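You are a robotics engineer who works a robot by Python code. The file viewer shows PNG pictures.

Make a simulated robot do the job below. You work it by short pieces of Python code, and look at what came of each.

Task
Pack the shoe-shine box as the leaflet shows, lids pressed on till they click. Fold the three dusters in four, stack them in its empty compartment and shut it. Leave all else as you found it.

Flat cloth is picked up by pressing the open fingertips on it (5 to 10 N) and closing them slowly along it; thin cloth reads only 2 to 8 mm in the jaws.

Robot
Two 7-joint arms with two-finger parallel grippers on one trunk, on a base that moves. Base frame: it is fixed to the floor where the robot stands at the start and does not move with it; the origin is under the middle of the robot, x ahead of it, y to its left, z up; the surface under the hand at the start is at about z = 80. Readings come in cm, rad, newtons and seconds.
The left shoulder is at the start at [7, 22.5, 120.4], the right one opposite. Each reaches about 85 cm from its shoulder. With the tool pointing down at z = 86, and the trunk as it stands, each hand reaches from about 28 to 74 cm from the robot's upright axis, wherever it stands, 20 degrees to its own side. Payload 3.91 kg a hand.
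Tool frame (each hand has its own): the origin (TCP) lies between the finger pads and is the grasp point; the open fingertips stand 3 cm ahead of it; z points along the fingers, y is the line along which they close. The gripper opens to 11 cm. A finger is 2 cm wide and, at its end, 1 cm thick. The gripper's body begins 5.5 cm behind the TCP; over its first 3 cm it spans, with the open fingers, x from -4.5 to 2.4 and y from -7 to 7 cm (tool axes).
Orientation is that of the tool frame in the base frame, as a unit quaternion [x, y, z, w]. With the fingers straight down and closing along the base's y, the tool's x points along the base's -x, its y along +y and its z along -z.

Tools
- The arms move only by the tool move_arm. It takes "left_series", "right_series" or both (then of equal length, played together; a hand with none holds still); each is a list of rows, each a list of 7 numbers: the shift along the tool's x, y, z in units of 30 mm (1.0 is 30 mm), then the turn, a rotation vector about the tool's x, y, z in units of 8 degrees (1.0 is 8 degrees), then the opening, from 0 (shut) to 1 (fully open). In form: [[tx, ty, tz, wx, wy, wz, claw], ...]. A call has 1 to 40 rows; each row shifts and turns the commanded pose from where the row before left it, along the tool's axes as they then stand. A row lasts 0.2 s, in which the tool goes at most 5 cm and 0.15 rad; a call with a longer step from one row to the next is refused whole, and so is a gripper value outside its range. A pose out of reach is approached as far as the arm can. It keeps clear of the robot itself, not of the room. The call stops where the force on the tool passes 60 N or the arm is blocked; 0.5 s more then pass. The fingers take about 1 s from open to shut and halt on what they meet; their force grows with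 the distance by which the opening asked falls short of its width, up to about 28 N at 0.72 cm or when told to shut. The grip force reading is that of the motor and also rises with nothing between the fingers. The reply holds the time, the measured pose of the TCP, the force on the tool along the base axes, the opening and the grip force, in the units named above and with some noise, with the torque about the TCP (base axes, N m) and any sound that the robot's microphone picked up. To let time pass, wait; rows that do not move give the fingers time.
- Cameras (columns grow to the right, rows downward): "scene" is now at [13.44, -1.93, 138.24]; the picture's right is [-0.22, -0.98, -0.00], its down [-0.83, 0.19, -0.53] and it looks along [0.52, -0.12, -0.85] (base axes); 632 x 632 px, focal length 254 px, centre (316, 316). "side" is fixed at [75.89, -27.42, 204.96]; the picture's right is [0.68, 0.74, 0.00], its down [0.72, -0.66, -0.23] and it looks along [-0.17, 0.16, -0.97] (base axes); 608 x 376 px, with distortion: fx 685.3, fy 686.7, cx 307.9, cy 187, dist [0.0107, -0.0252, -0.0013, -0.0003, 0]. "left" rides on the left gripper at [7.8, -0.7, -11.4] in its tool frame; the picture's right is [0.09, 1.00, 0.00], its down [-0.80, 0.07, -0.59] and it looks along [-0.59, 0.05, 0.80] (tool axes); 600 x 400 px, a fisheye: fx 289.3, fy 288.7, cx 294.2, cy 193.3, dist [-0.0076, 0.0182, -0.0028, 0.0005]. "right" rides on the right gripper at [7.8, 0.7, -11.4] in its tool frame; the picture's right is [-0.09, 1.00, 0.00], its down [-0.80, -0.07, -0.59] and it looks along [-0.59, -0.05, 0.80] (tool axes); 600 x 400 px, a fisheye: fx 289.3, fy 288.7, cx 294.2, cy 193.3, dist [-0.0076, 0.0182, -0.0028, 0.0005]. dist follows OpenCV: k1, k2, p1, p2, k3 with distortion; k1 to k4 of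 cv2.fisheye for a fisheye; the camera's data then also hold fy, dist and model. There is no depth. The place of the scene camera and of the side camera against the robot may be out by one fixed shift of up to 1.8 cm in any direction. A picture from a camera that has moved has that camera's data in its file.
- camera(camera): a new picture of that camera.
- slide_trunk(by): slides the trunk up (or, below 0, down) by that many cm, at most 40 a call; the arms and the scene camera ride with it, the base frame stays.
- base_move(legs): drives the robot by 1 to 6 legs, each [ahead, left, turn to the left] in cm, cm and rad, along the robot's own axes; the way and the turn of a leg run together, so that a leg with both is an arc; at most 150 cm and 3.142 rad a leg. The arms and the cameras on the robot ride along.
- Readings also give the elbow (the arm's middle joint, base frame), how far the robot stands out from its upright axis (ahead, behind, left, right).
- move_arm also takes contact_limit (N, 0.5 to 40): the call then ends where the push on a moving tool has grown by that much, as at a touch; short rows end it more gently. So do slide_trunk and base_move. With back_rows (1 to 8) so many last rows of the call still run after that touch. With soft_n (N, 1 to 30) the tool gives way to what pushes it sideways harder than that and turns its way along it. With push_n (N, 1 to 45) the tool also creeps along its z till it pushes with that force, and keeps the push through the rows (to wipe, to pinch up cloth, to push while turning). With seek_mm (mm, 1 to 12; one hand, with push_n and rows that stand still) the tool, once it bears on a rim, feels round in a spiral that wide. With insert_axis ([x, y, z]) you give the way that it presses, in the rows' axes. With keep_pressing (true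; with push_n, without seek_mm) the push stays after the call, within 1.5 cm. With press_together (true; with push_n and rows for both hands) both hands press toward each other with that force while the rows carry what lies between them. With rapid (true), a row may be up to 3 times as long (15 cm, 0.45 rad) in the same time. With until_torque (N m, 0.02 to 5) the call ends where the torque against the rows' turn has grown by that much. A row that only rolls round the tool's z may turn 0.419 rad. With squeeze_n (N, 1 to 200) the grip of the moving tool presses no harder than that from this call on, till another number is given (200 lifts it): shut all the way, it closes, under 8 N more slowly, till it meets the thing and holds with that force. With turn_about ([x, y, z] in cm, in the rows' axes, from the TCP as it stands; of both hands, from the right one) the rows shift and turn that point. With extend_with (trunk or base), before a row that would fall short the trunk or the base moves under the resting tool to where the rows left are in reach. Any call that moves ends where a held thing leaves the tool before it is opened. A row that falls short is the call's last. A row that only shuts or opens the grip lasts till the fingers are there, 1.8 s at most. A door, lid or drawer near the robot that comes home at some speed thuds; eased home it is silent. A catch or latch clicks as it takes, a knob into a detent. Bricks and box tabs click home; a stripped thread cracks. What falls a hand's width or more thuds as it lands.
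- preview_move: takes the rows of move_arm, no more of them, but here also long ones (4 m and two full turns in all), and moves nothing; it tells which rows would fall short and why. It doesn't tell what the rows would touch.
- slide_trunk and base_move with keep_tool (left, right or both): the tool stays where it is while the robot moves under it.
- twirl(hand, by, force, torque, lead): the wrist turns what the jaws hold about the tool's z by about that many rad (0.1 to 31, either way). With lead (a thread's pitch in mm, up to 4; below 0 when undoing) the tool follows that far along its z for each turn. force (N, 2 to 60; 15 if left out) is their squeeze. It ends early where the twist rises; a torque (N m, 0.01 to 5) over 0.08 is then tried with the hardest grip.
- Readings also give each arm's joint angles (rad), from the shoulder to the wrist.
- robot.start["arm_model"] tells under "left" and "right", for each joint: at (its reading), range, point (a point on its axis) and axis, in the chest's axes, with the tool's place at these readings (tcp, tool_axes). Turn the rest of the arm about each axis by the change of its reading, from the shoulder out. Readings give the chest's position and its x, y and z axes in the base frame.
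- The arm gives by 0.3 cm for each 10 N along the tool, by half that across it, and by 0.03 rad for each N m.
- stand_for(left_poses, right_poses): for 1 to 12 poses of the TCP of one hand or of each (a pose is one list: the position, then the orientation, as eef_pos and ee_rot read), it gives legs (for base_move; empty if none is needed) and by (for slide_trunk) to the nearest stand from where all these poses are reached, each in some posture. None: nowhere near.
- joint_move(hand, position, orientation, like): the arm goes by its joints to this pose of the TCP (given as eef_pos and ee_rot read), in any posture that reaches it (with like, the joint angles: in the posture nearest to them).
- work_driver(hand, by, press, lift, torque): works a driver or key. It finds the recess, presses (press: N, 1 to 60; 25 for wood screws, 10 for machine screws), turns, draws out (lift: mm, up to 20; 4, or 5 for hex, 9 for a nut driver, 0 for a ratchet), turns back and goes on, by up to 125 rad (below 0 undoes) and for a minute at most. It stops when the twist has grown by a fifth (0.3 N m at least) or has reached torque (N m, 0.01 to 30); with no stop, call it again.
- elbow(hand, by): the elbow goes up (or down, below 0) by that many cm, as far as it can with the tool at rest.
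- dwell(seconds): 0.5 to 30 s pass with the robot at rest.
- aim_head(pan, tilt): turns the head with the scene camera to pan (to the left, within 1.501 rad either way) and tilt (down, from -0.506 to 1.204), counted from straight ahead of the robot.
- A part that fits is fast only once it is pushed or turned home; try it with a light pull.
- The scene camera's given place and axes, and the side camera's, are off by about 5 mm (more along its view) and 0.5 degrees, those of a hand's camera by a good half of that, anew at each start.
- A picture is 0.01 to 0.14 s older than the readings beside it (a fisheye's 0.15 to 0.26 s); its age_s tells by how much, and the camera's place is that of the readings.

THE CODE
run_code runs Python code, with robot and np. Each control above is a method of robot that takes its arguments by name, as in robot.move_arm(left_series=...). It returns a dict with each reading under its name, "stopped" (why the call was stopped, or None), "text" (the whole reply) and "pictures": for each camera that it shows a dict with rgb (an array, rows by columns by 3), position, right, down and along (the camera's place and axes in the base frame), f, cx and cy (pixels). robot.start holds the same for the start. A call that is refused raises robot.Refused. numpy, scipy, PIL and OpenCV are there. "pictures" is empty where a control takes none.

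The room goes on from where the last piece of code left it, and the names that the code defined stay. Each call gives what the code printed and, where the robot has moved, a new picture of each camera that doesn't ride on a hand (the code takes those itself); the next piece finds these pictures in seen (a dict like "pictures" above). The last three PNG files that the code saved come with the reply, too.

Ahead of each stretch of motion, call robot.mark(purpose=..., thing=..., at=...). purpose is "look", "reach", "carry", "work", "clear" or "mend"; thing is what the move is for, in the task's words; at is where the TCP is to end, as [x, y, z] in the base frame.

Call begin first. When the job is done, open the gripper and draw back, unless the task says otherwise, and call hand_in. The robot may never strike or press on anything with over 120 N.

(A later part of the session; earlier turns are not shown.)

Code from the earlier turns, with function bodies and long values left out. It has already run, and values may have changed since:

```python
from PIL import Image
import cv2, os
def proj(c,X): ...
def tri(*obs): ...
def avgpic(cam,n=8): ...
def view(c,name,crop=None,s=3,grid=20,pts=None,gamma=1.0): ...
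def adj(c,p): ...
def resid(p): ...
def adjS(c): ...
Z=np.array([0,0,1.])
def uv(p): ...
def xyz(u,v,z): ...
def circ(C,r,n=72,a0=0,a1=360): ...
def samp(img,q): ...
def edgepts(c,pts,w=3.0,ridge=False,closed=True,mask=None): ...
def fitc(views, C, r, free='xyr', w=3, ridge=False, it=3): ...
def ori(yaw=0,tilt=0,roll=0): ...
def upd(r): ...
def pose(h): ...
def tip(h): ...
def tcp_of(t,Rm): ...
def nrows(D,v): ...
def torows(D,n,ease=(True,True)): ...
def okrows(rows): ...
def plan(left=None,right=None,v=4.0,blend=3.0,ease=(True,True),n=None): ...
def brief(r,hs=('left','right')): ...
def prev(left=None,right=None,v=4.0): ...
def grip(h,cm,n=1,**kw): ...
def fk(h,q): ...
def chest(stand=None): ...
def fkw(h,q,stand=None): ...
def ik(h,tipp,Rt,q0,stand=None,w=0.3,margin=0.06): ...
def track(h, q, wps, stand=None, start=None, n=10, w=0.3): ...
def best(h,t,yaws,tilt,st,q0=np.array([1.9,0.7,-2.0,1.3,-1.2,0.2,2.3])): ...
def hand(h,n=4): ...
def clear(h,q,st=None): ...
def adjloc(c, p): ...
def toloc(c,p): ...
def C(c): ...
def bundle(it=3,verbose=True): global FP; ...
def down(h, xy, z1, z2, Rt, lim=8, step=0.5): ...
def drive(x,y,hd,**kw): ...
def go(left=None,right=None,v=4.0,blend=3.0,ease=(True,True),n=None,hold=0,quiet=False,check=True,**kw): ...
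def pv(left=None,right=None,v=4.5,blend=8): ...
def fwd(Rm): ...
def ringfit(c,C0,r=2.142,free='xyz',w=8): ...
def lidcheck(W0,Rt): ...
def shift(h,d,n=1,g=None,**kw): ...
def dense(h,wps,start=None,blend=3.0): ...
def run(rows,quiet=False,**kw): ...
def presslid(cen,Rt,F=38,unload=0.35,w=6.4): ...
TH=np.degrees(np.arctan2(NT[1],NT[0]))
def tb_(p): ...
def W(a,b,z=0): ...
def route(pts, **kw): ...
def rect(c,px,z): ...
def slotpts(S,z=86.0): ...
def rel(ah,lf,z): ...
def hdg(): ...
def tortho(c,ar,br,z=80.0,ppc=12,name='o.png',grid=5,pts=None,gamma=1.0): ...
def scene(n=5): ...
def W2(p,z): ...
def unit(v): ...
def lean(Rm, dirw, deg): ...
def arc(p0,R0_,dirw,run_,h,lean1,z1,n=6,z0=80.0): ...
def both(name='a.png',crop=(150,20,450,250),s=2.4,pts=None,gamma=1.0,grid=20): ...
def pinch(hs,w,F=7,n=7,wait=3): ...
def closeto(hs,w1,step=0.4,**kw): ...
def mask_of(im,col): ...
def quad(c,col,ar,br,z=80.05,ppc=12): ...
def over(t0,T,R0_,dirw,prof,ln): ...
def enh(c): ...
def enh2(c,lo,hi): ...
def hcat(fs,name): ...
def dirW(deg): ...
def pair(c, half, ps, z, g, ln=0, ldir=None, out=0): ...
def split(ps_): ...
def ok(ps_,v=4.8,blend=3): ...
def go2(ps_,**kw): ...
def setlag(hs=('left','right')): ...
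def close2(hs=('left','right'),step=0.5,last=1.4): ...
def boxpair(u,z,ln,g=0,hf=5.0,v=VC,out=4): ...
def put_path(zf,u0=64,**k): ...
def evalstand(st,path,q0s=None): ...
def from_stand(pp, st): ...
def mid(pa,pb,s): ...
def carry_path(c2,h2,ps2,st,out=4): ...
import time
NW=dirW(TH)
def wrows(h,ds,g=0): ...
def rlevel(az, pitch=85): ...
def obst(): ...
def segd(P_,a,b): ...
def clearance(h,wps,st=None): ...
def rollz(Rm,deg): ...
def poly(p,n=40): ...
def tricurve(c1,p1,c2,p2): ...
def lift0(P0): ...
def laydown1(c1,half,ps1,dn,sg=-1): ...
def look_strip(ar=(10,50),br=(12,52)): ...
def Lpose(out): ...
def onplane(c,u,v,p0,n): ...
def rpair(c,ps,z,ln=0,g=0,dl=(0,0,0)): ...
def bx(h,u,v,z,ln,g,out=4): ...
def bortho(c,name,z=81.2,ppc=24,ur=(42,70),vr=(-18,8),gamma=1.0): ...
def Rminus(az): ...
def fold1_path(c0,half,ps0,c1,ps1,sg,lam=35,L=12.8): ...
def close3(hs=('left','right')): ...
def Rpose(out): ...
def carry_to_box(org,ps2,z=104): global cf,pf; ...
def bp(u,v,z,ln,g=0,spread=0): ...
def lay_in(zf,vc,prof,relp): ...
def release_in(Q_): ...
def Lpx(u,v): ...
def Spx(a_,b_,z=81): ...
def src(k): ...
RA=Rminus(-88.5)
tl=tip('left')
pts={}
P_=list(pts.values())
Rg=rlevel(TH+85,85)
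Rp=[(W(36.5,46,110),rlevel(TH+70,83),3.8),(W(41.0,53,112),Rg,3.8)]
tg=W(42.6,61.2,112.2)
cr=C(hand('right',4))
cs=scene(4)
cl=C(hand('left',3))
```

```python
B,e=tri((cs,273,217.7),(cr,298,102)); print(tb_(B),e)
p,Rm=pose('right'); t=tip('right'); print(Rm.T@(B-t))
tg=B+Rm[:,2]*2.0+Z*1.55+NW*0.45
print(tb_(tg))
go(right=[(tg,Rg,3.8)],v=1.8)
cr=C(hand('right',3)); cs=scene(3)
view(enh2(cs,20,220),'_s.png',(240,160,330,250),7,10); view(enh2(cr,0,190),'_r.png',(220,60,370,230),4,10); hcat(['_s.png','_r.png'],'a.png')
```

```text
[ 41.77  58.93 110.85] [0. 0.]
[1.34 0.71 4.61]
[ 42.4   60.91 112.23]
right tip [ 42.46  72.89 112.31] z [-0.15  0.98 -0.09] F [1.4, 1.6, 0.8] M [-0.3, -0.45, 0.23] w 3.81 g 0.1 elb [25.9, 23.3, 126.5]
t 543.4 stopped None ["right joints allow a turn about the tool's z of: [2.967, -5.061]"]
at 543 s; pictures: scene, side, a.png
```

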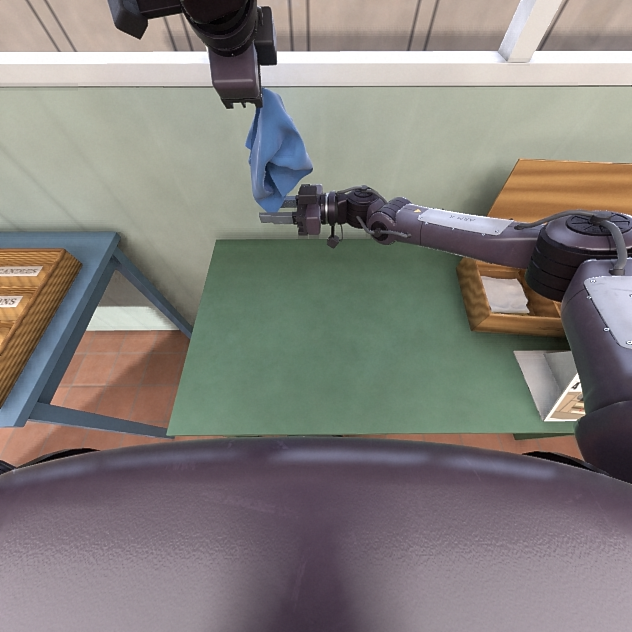

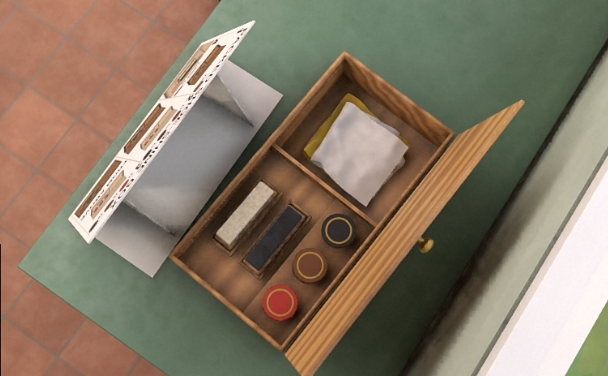

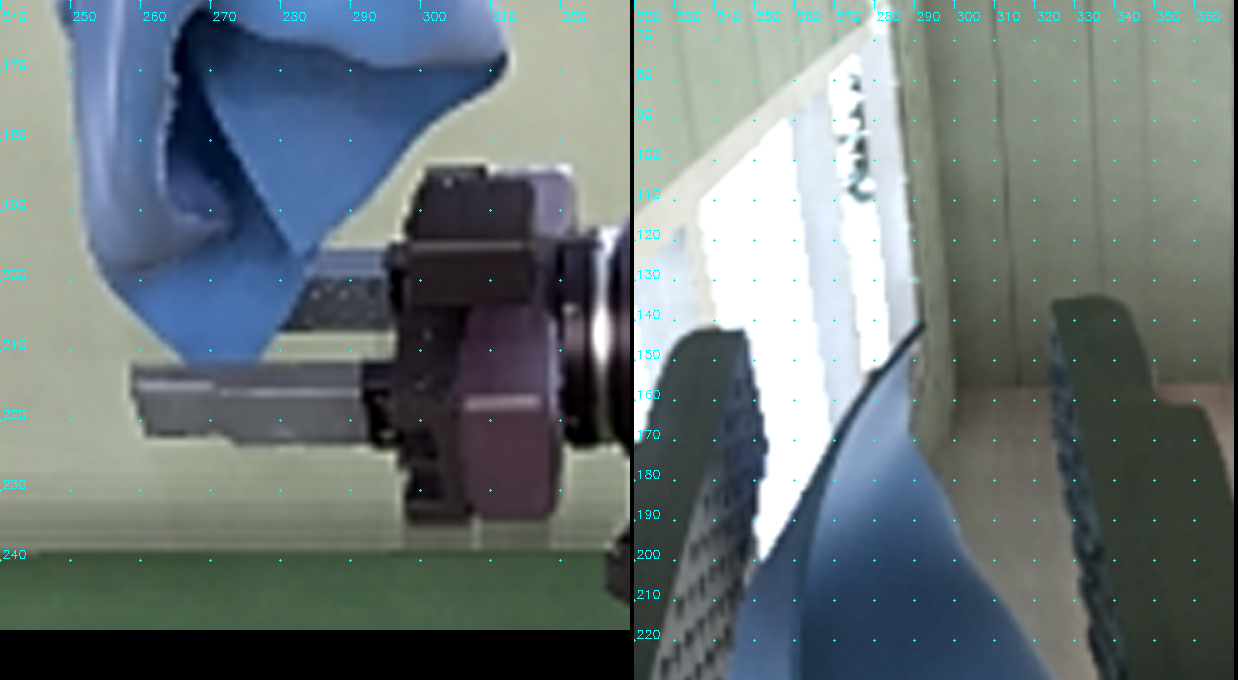

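```python
closeto(['right'],1.5,1.2,quiet=True); run({'right_series':[[0]*7]})
psB=TH-4; cB=W(43,51,80)
fin=pair(cB,10.3,psB,129,0,38)
Lp=[(W(42.5,59.5,132),lean(RA,NW,43),0),(W(43,61,130.5),lean(Rminus(-91),NW,40),0),fin[0]]
Rp=[(W(42,52,114.5),lean(rlevel(TH+85,58),NW,10),0),(W(42.5,44.5,121),lean(rlevel(TH+86,28),NW,24),0),fin[1]]
clearance('right',Rp); pv(Lp,Rp,v=2.5,blend=4)
print([np.linalg.norm(a[0]-b[0]) for a,b in zip(Lp,Rp)])
cr=C(hand('right',3)); view(enh2(cr,0,190),'r.png',(220,60,370,230),4,10)
```

```text
right tip [ 42.41  72.85 112.22] z [-0.14  0.99 -0.09] F [0.7, 2.8, 0.6] M [-0.04, -0.52, 0.18] w 0.2 g 27.4 elb [25.9, 23.2, 126.4]
t 545.3 stopped None ["right joints allow a turn about the tool's z of: [2.967, -5.061]"]
err 0.0 leaflet 31 lid 35 box 41 elbow [ 12.  12. 138.] wristz 129 camz 115 q [ 1.9  0.6 -2.1  1.5 -0.1  0.6  1.4]
err 0.0 leaflet 42 lid 37 box 47 elbow [  8.  13. 149.] wristz 143 camz 129 q [ 2.3  0.5 -2.3  1.6 -0.5  0.4  1.3]
err 0.0 leaflet 46 lid 44 box 54 elbow [  3.  22. 157.] wristz 151 camz 140 q [ 2.6  0.2 -2.3  1.7 -0.9  0.3  1.4]
23 every row is in reach
[np.float64(19.045996954740914), np.float64(19.045996954740907), np.float64(20.6)]
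at 546 s; pictures: scene, side, r.png
```

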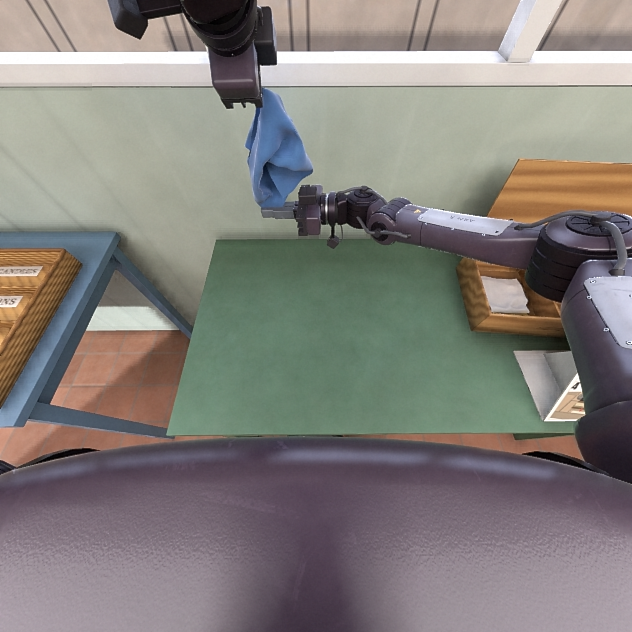

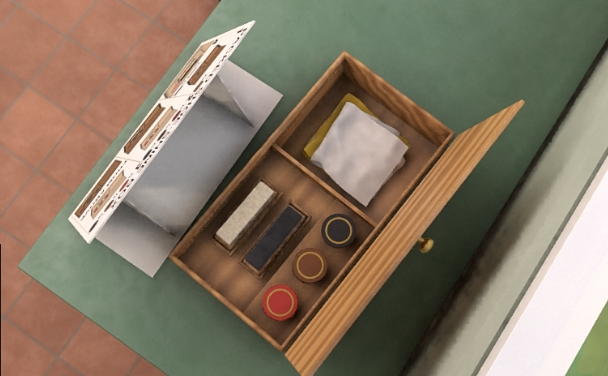

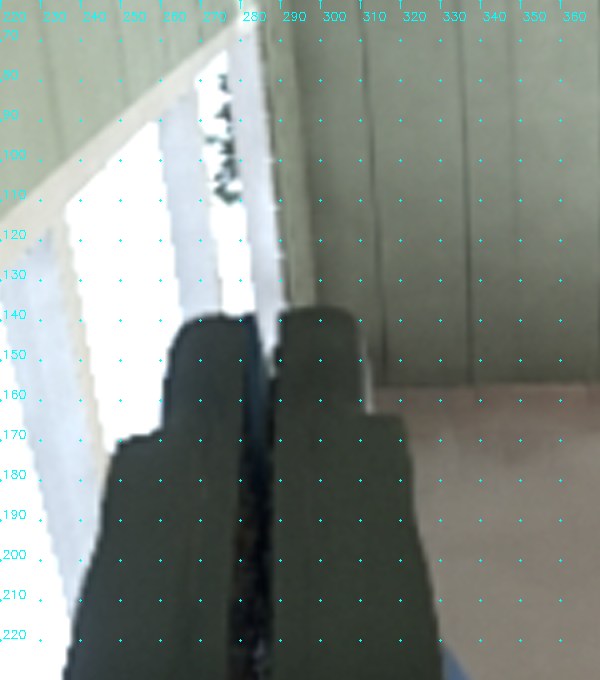

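```python
robot.mark(purpose='work',thing='blue duster (spread it by two corners)',at=[float(x) for x in tcp_of(*fin[1][:2])])
go(left=Lp,right=Rp,v=2.6,blend=4)
time.sleep(1.0)
cs=scene(4); view(enh2(cs,20,220),'s.png',(210,70,410,290),4.5,10)
cl,cr=both('a.png',(100,0,500,260),2.1)
```

```text
left tip [ 43.57  73.34 129.07] z [ 0.61  0.11 -0.79] F [-2.1, -0.2, 0.9] M [0.06, -0.07, -0.01] w 0.24 g 27.8 elb [3.1, 88.3, 150.4]
right tip [ 47.1   53.24 129.04] z [ 0.61  0.1  -0.79] F [-0.9, 2.1, 1.1] M [-0.25, 0.16, -0.33] w 0.2 g 28.1 elb [15.7, 24.3, 155.1]
t 551.1 stopped None ["left joints allow a turn about the tool's z of: [4.363, -1.92]", "right joints allow a turn about the tool's z of: [1.745, -4.538]"]
at 553 s; pictures: scene, side, s.png, a.png
```

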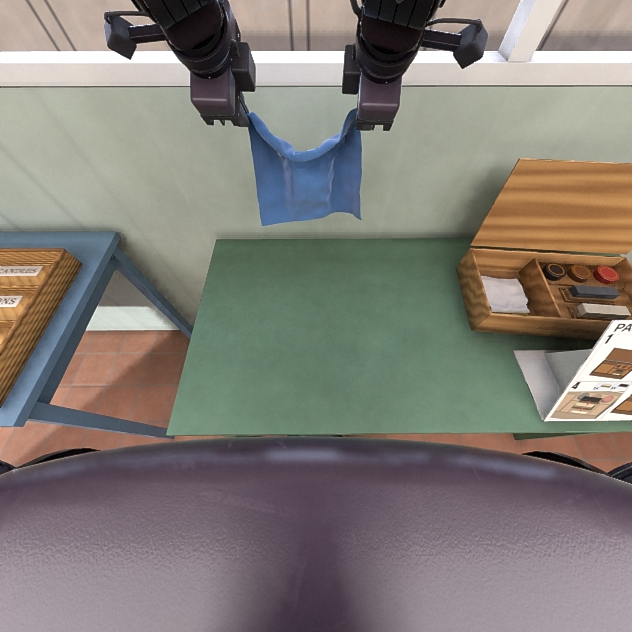

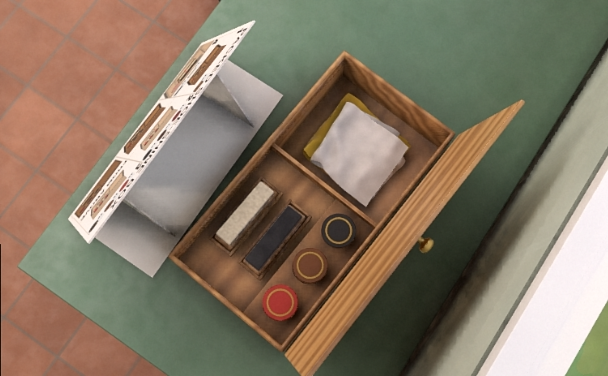

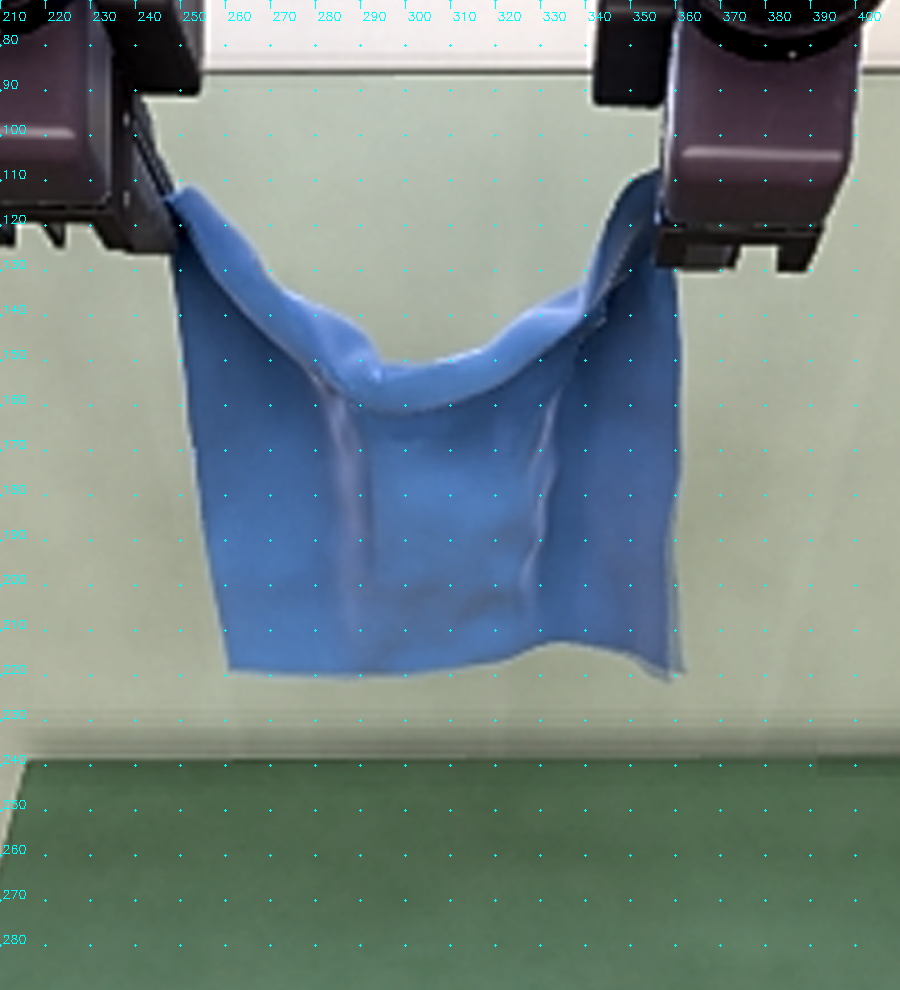

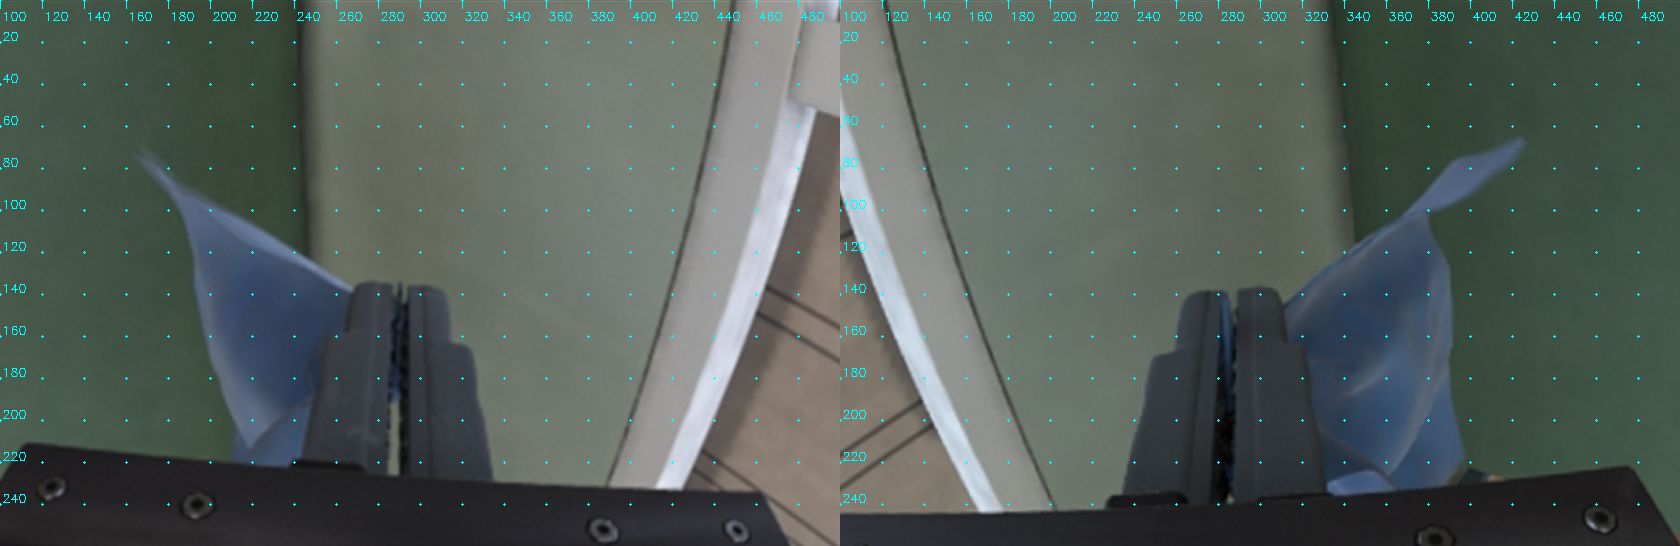

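```python
time.sleep(2.0)
cs=scene(3); cl=C(hand('left',2)); cr=C(hand('right',2))
view(enh2(cs,20,220),'s.png',(235,95,385,240),6,10)
view(enh2(cl,10,200),'_l.png',(140,50,320,240),4,10); view(enh2(cr,10,200),'_r.png',(270,50,450,240),4,10); hcat(['_l.png','_r.png'],'a.png')
```

```text
at 555 s; pictures: s.png, a.png
```

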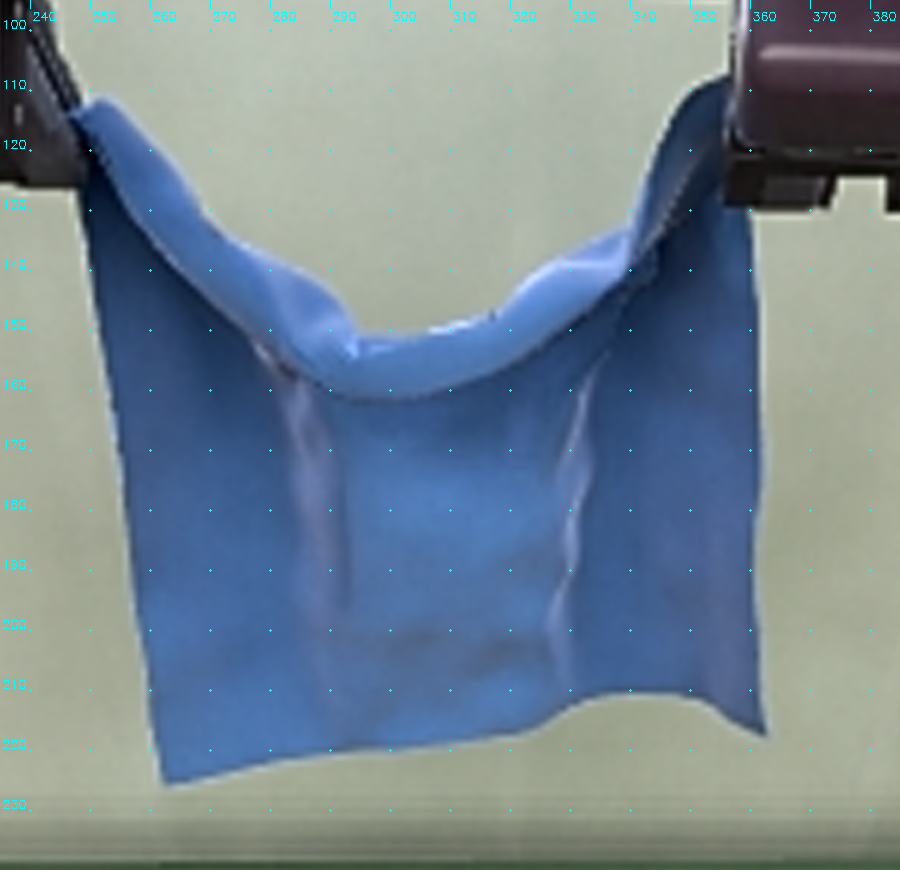

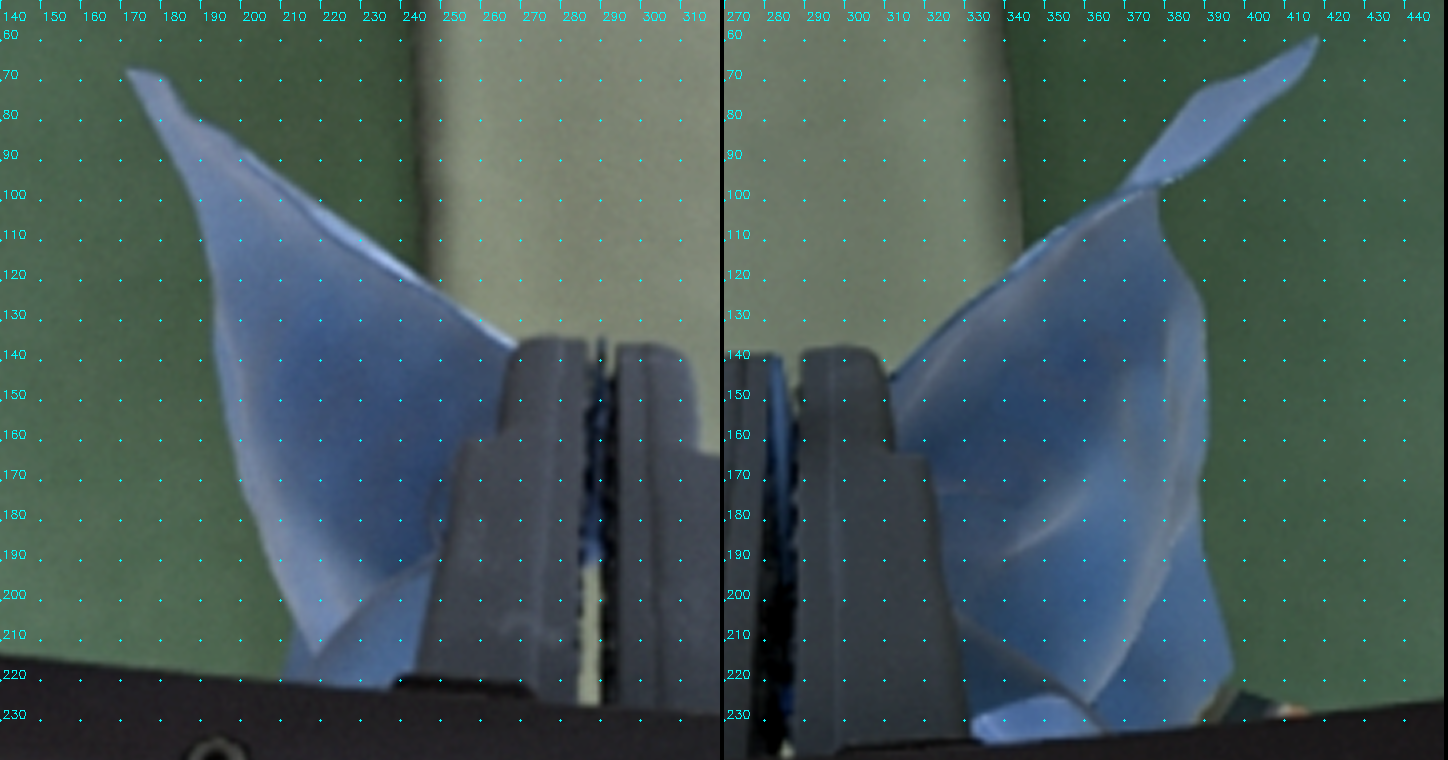

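```python
BL,e=tri((cs,262,226),(cl,171.5,67)); print(tb_(BL),e,np.linalg.norm(BL-tip('left')))
BR,e=tri((cs,363,218),(cr,418.5,59)); print(tb_(BR),e,np.linalg.norm(BR-tip('right')))
print(np.linalg.norm(BL-BR))
top=[(247,114),(252,112),(260,120),(270,133),(285,141),(295,152),(305,151),(317,148),(326,140),(340,134),(344,122),(350,111),(357,108)]
Pp=np.array([onplane(cs,u,v,cB,dirW(psB)) for u,v in top]); print(np.array([tb_(p) for p in Pp]).round(1)); print(np.linalg.norm(np.diff(Pp,axis=0),axis=1).sum())
top=[(247,114),(253,126),(263,138),(277,151),(290,161),(300,162),(315,157),(330,148),(341,138),(349,124),(356,113)]
Pp=np.array([onplane(cs,u,v,cB,dirW(psB)) for u,v in top]); print(np.linalg.norm(np.diff(Pp,axis=0),axis=1).sum())
```

```text
[ 43.28  62.11 107.3 ] [0.2 0.2] 21.789921057481678
[ 40.58  38.53 111.27] [0.3 0.3] 17.999745414569894
24.063902426663887
[[ 43.7  60.6 129.8]
 [ 43.6  59.7 130.1]
 [ 43.5  58.6 129. ]
 [ 43.4  57.2 127. ]
 [ 43.3  54.7 125.8]
 [ 43.1  53.1 124. ]
 [ 43.   51.2 124.3]
 [ 42.9  49.  124.8]
 [ 42.8  47.4 126.2]
 [ 42.6  45.1 127.2]
 [ 42.6  44.6 129. ]
 [ 42.5  43.7 130.5]
 [ 42.4  42.7 131. ]]
23.635124406781852
24.837520913251645
at 555 s; pictures: none, as the robot has not moved
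```

```python
time.sleep(2.0)
cs=scene(1); cl=C(hand('left',1)); cr=C(hand('right',1)); cs2=scene(1)
view(enh2(cs,20,220),'_s.png',(240,190,380,240),7,10); view(enh2(cs2,20,220),'_s2.png',(240,190,380,240),7,10)
Image.fromarray(np.vstack([np.array(Image.open('_s.png')),np.array(Image.open('_s2.png'))])).save('s.png'); os.remove('_s.png'); os.remove('_s2.png')
view(enh2(cl,10,200),'_l.png',(140,40,320,240),4,10); view(enh2(cr,10,200),'_r.png',(270,40,450,240),4,10); hcat(['_l.png','_r.png'],'a.png')
```

```text
at 555 s; pictures: s.png, a.png
```

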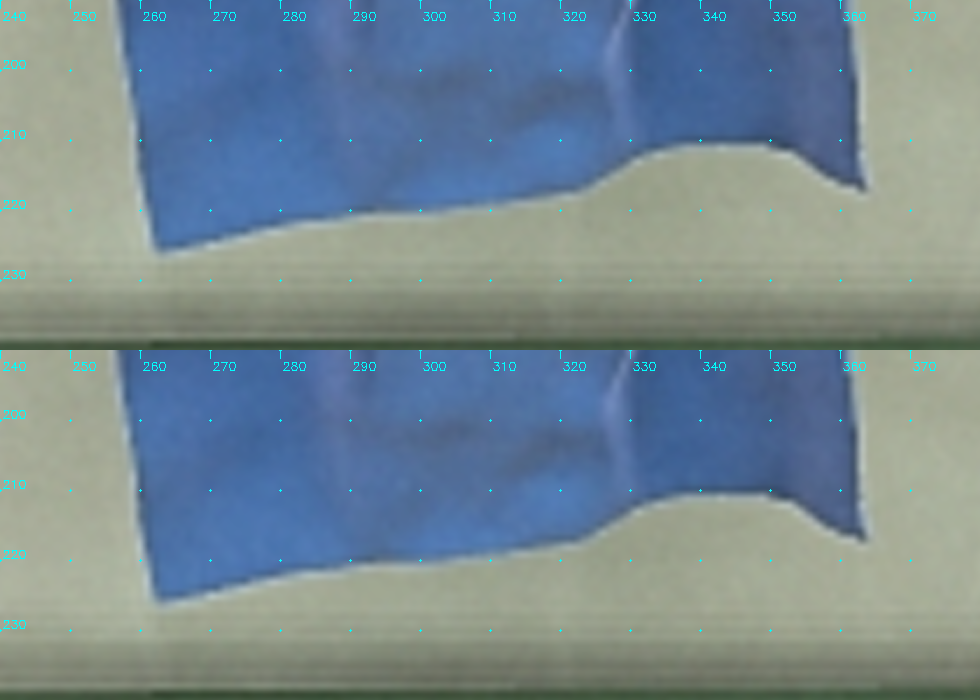

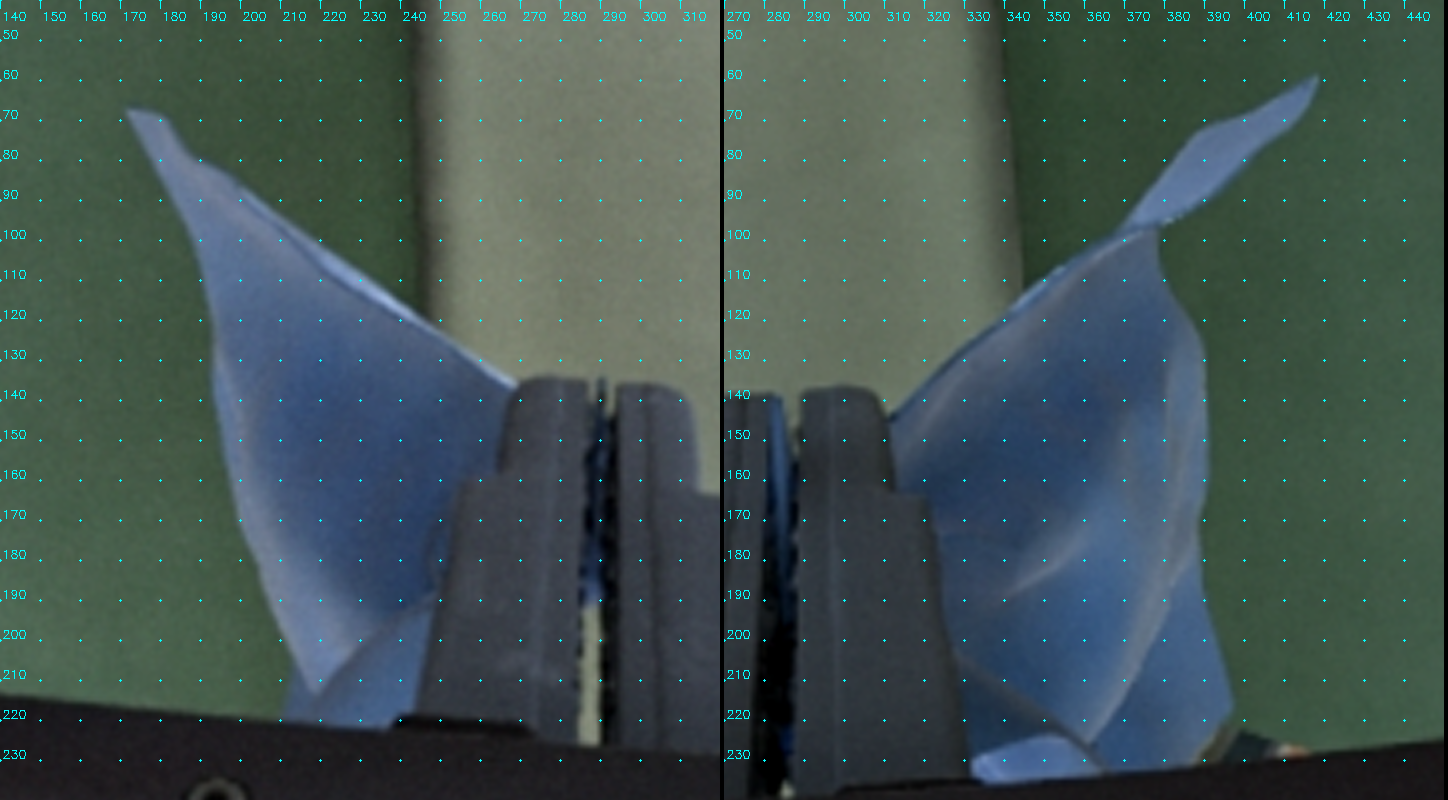

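```python
cW=W(44,50,80); psW=TH-4; dY=dirW(psW); hw=11.6
robot.mark(purpose='work',thing='blue duster (lay it flat)',at=[float(x) for x in tcp_of(*pair(cW-dY*26.5,hw,psW,81.3,0,14)[0][:2])])
r=upd(robot.slide_trunk(by=-10)); brief(r)
go2([pair(cW,hw,psW,108,0,34)],v=2.4)
cs=scene(3); view(enh2(cs,20,220),'s.png',(225,110,405,300),5,10)
cl,cr=both('a.png',(100,0,500,260),2.1)
```

```text
left tip [ 43.51  73.35 119.22] z [ 0.61  0.11 -0.79] F [-1.5, -0.5, 0.9] M [0.23, -0.07, 0.02] w 0.24 g 27.5 elb [3.0, 88.2, 140.7]
right tip [ 46.97  53.22 119.2 ] z [ 0.61  0.1  -0.79] F [0.2, 1.4, -1.0] M [-0.06, 0.02, -0.1] w 0.2 g 28.4 elb [15.7, 24.2, 145.2]
t 556.8 stopped None []
left tip [ 44.64  73.96 107.81] z [ 0.55  0.09 -0.83] F [-1.9, -1.6, 3.9] M [0.26, -0.08, 0.09] w 0.24 g 28.0 elb [6.0, 89.1, 136.5]
right tip [ 48.53  51.06 107.87] z [ 0.56  0.09 -0.83] F [-0.3, 1.7, 0.4] M [-0.09, -0.09, -0.22] w 0.2 g 28.0 elb [19.9, 23.5, 140.8]
t 558.6 stopped None ["left joints allow a turn about the tool's z of: [4.363, -2.094]", "right joints allow a turn about the tool's z of: [1.745, -4.538]"]
at 559 s; pictures: scene, side, s.png, a.png
```

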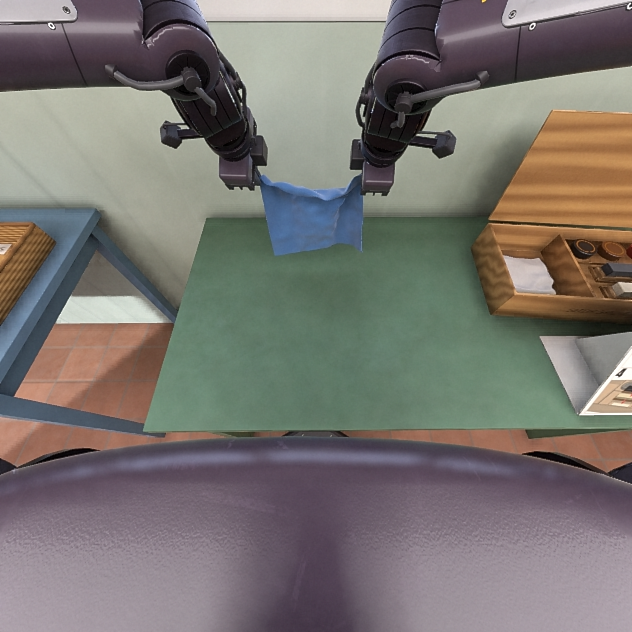

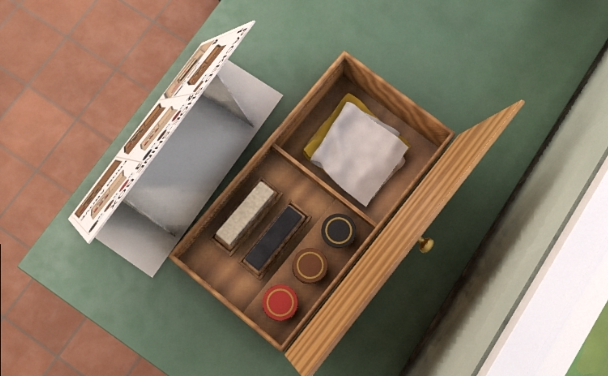

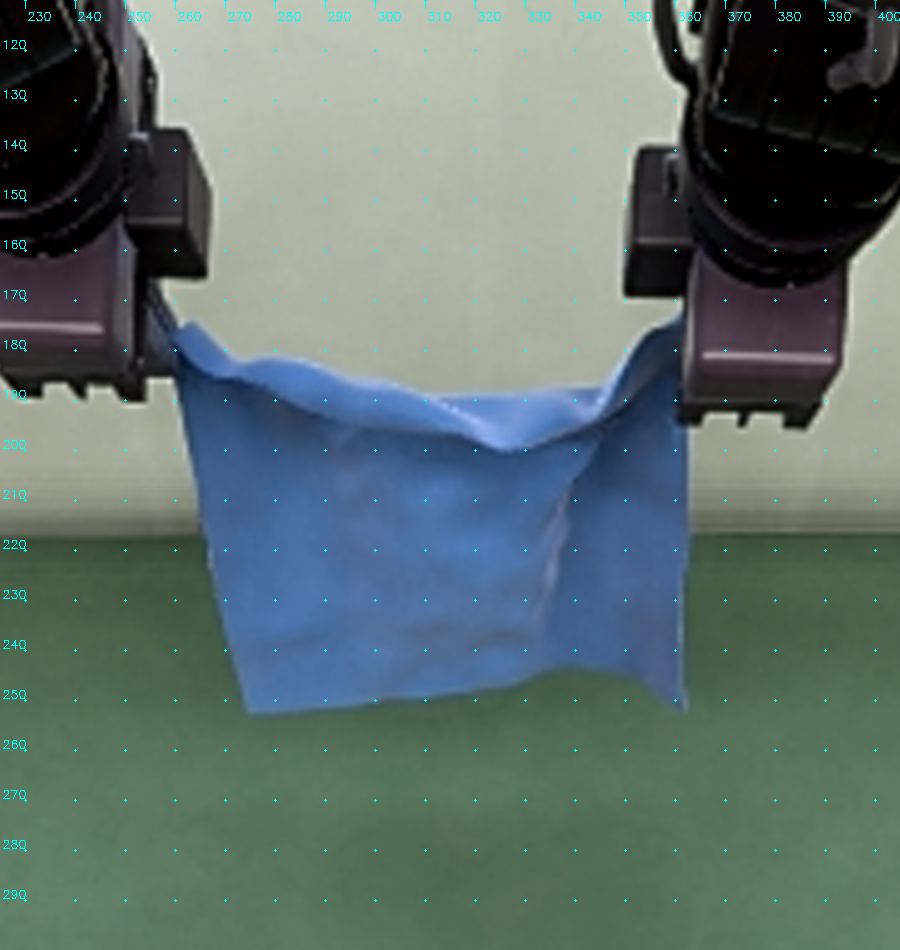

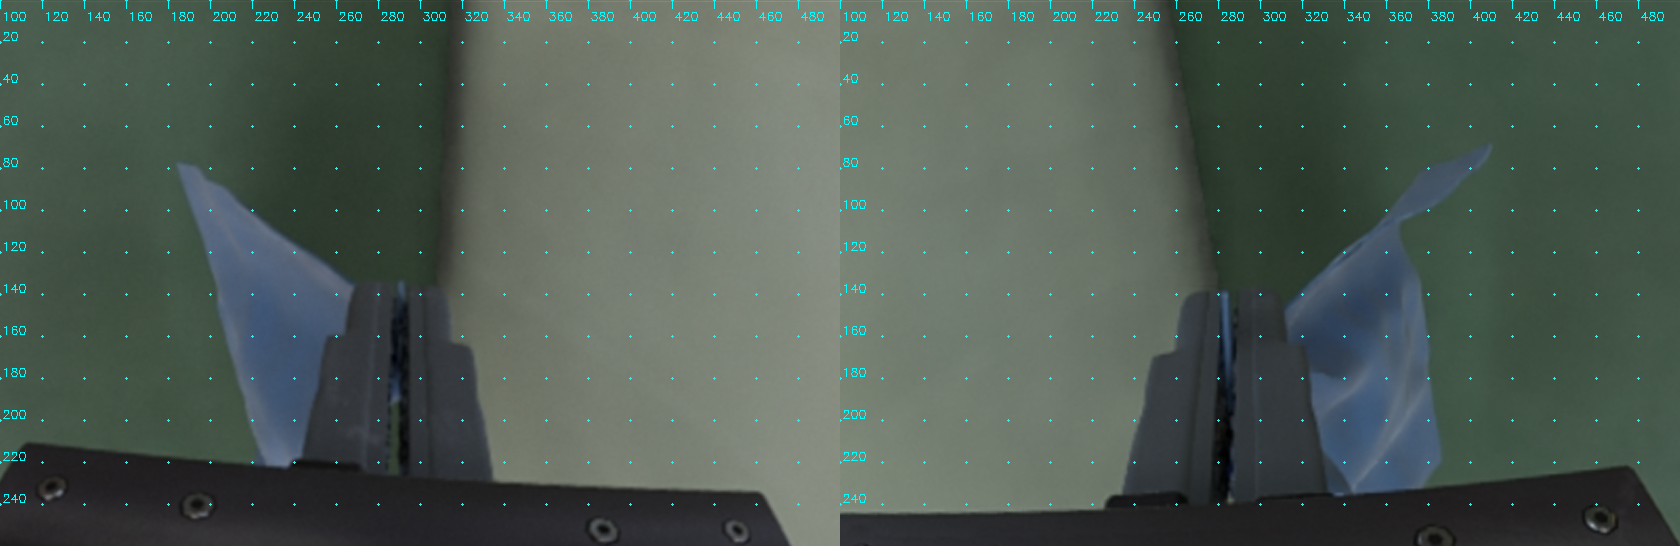

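```python
for o in (((cs,274.5,252.5),(cl,184,78)),((cs,362.5,252.5),(cr,410,69))):
    X,e=tri(*o); print(tb_(X),e)
hw=11.95
lay=[pair(cW+dY*x,hw,psW,z,0,l) for x,z,l in ((0.3,101.5,32),(-3.5,97.8,30),(-10,94,26),(-18,88,20),(-27,81.3,14))]
rel_=[pair(cW-dY*29.5,hw,psW,84.5,2.5,8),pair(cW-dY*26.5,11.4,psW,88.5,4.5,0),pair(cW-dY*17.5,10.4,psW,88,4.6,0)]
r=ok(lay+rel_,v=2.5); print(r); assert r=='OK'
go2(lay,v=2.2,blend=5)
cs=scene(3); view(enh2(cs,20,220),'s.png',(235,260,405,400),5,10)
```

```text
[44.1  60.87 87.34] [0.12 0.12]
[41.08 37.   90.21] [0.13 0.13]
OK
left tip [18.26 70.02 81.18] z [ 0.24  0.04 -0.97] F [1.7, -3.3, 0.3] M [0.38, 0.31, -0.04] w 0.24 g 28.1 elb [6.2, 94.0, 123.5]
right tip [21.78 46.41 81.47] z [ 0.23  0.04 -0.97] F [-0.5, 2.7, 0.2] M [-0.15, -0.14, -0.11] w 0.2 g 27.6 elb [26.2, 24.7, 127.1]
t 566.3 stopped None ["left joints allow a turn about the tool's z of: [4.538, -1.745]", "right joints allow a turn about the tool's z of: [1.396, -4.887]"]
at 566 s; pictures: scene, side, s.png
```

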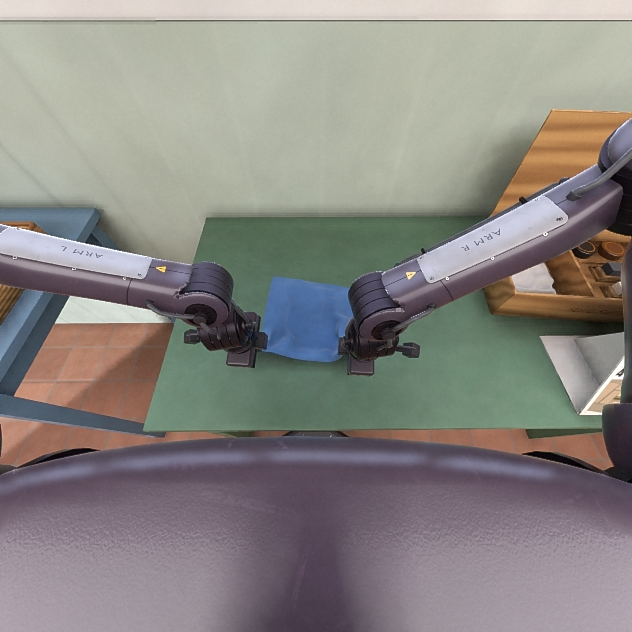

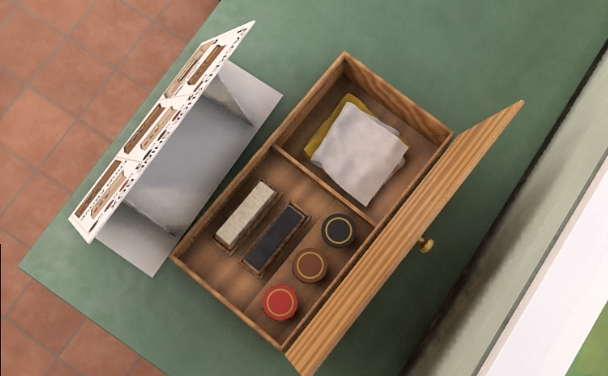

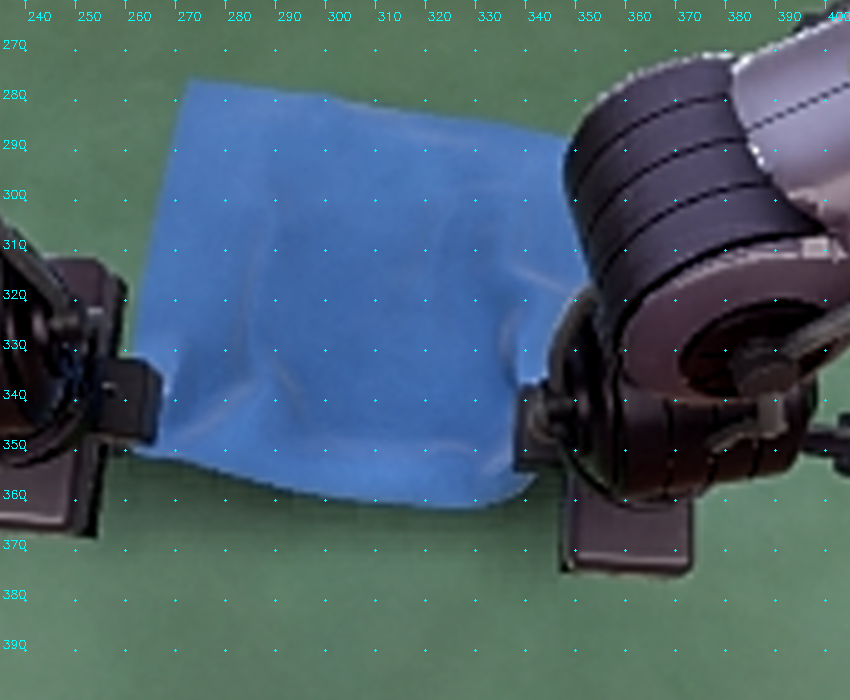

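```python
robot.mark(purpose='clear',thing='blue duster',at=[float(x) for x in tcp_of(*rel_[-1][0][:2])])
run({'left_series':[[0,0,0,0,0,0,1.8/11]],'right_series':[[0,0,0,0,0,0,1.8/11]]},quiet=True)
go2(rel_,v=3,blend=3)
cl=C(hand('left',4)); cr=C(hand('right',4)); cs=scene()
tortho(cs,(4,50),(26,76),80.0,15,'s.png')
tortho(cl,(8,46),(44,72),80.1,20,'_l.png',grid=2); tortho(cr,(8,46),(28,56),80.1,20,'_r.png',grid=2); hcat(['_l.png','_r.png'],'a.png')
```

```text
left tip [27.63 69.95 88.01] z [-0.  0. -1.] F [-1.5, 0.1, 0.7] M [-0.02, -0.16, -0.16] w 4.47 g 0.0 elb [9.4, 90.1, 127.5]
right tip [30.95 49.43 88.  ] z [-0. -0. -1.] F [-0.8, 1.8, -0.4] M [-0.3, -0.13, -0.05] w 4.52 g 0.1 elb [25.2, 24.1, 130.8]
t 569.4 stopped None ["left joints allow a turn about the tool's z of: [4.363, -1.92]", "right joints allow a turn about the tool's z of: [1.571, -4.538]"]
at 569 s; pictures: scene, side, s.png, a.png
```

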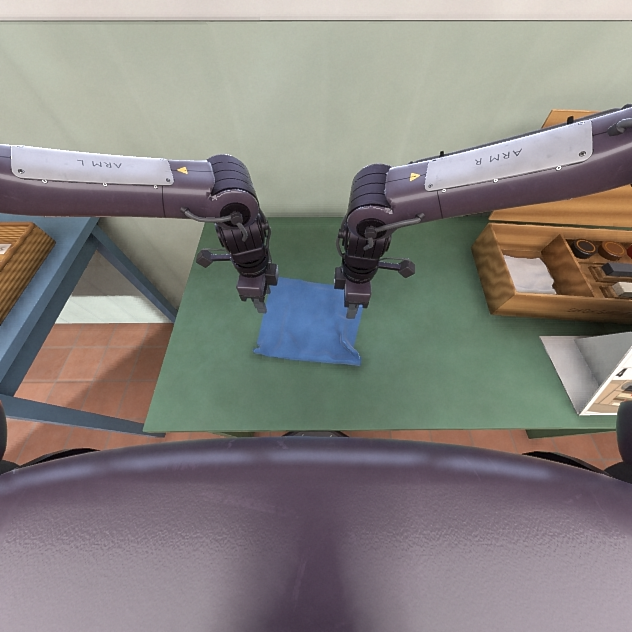

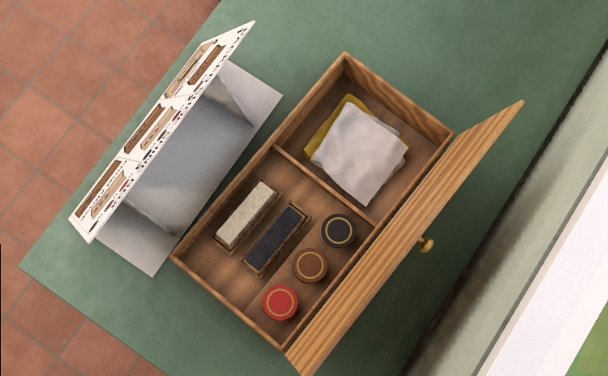

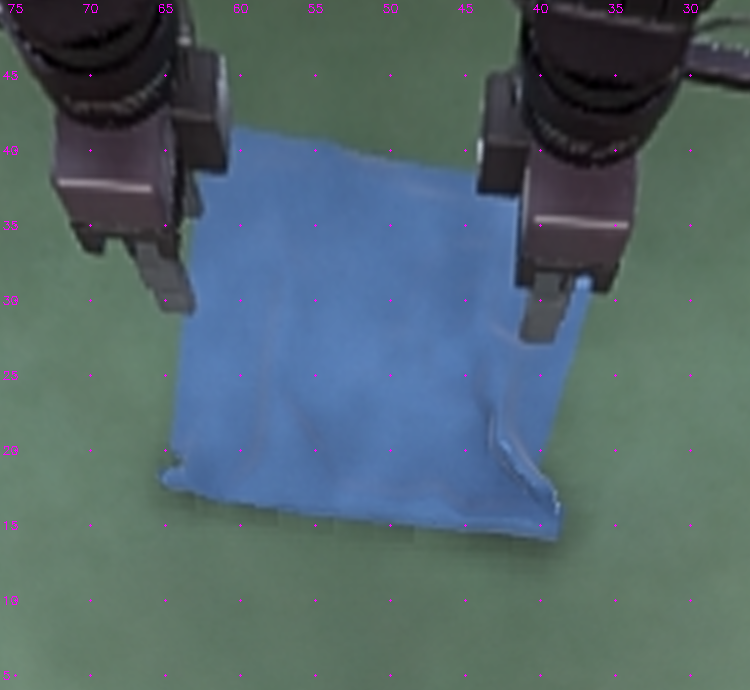

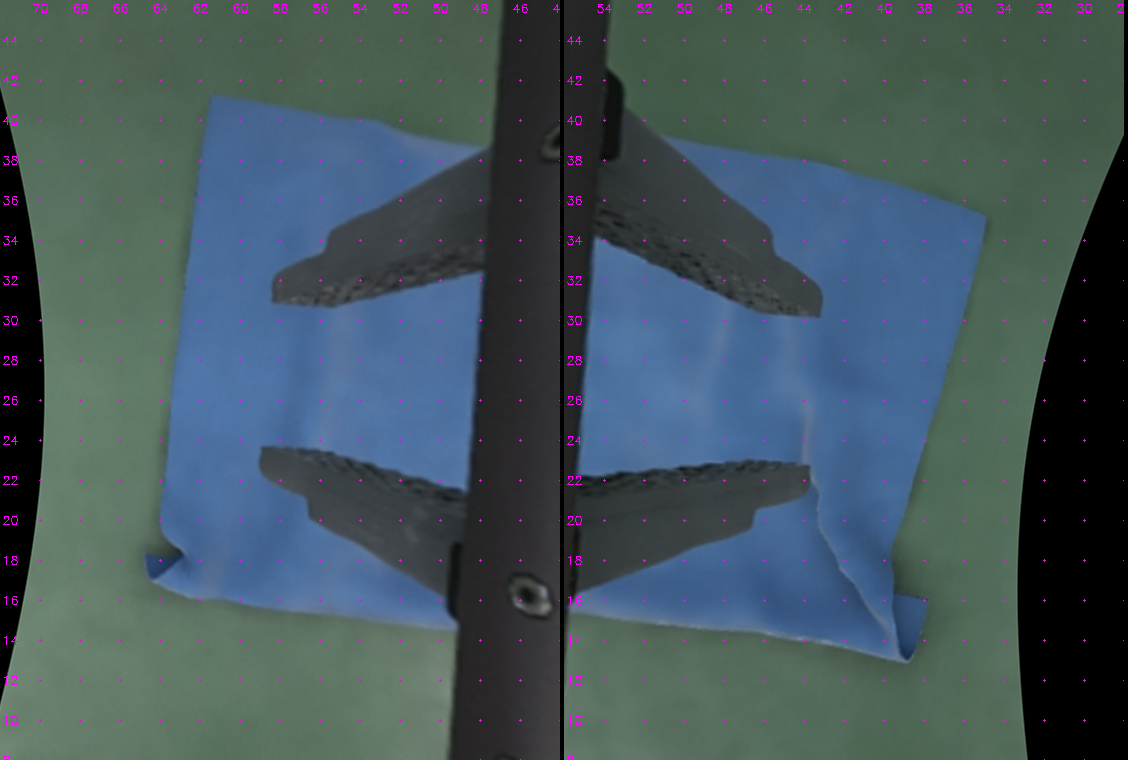

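```python
ml=W(27.1,60.55,80); mr=W(22.65,40.5,80); c0=(ml+mr)/2; half0=np.linalg.norm(ml-mr)/2
ps0=np.degrees(np.arctan2(*(ml-mr)[1::-1]))-90; ps1=52.6; c1=W(38,54,80); half=11.05
up,dn=fold1_path(c0,half,ps0,c1,ps1,-1,35,11.7)
up[0]=pair(c0,half0+0.4,ps0,88,0)
r=ok([pair(c0,half0,ps0,81,0)]+up+dn); print(ps0,half0,r); assert r=='OK'
robot.mark(purpose='reach',thing='blue duster (middle line)',at=[float(x) for x in tcp_of(*pair(c0,half0,ps0,80,4.4)[0][:2])])
go2([pair(c0,half0,ps0,82.5,4.4),pair(c0,half0,ps0,79.97,4.4)],v=2.2,blend=1.5)
close3()
cl,cr=both('a.png',(170,40,430,250),3.2)
```

```text
0.973331393028019 10.268945905008941 OK
left tip [27.71 68.91 80.14] z [-0.  0. -1.] F [-0.8, -1.0, 6.5] M [0.19, 0.0, 0.05] w 4.35 g 0.0 elb [11.5, 88.0, 123.7]
right tip [28.1  48.36 80.15] z [ 0. -0. -1.] F [0.1, 1.8, 8.2] M [-0.4, -0.03, -0.12] w 4.3 g 0.1 elb [26.4, 24.8, 125.9]
t 571.9 stopped None ["left joints allow a turn about the tool's z of: [4.189, -2.094]", "right joints allow a turn about the tool's z of: [1.571, -4.712]"]
left tip [27.75 68.86 80.15] z [ 0.  0. -1.] F [0.1, -2.1, 6.5] M [0.28, 0.04, 0.03] w 0.58 g 4.3 elb [11.5, 88.1, 123.7]
right tip [28.11 48.39 80.15] z [ 0. -0. -1.] F [0.2, 2.7, 7.0] M [-0.43, -0.12, -0.07] w 0.44 g 3.5 elb [26.4, 24.7, 125.8]
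t 580.2 stopped None ["left joints allow a turn about the tool's z of: [4.189, -2.094]", "right joints allow a turn about the tool's z of: [1.571, -4.712]"]
at 580 s; pictures: scene, side, a.png
```

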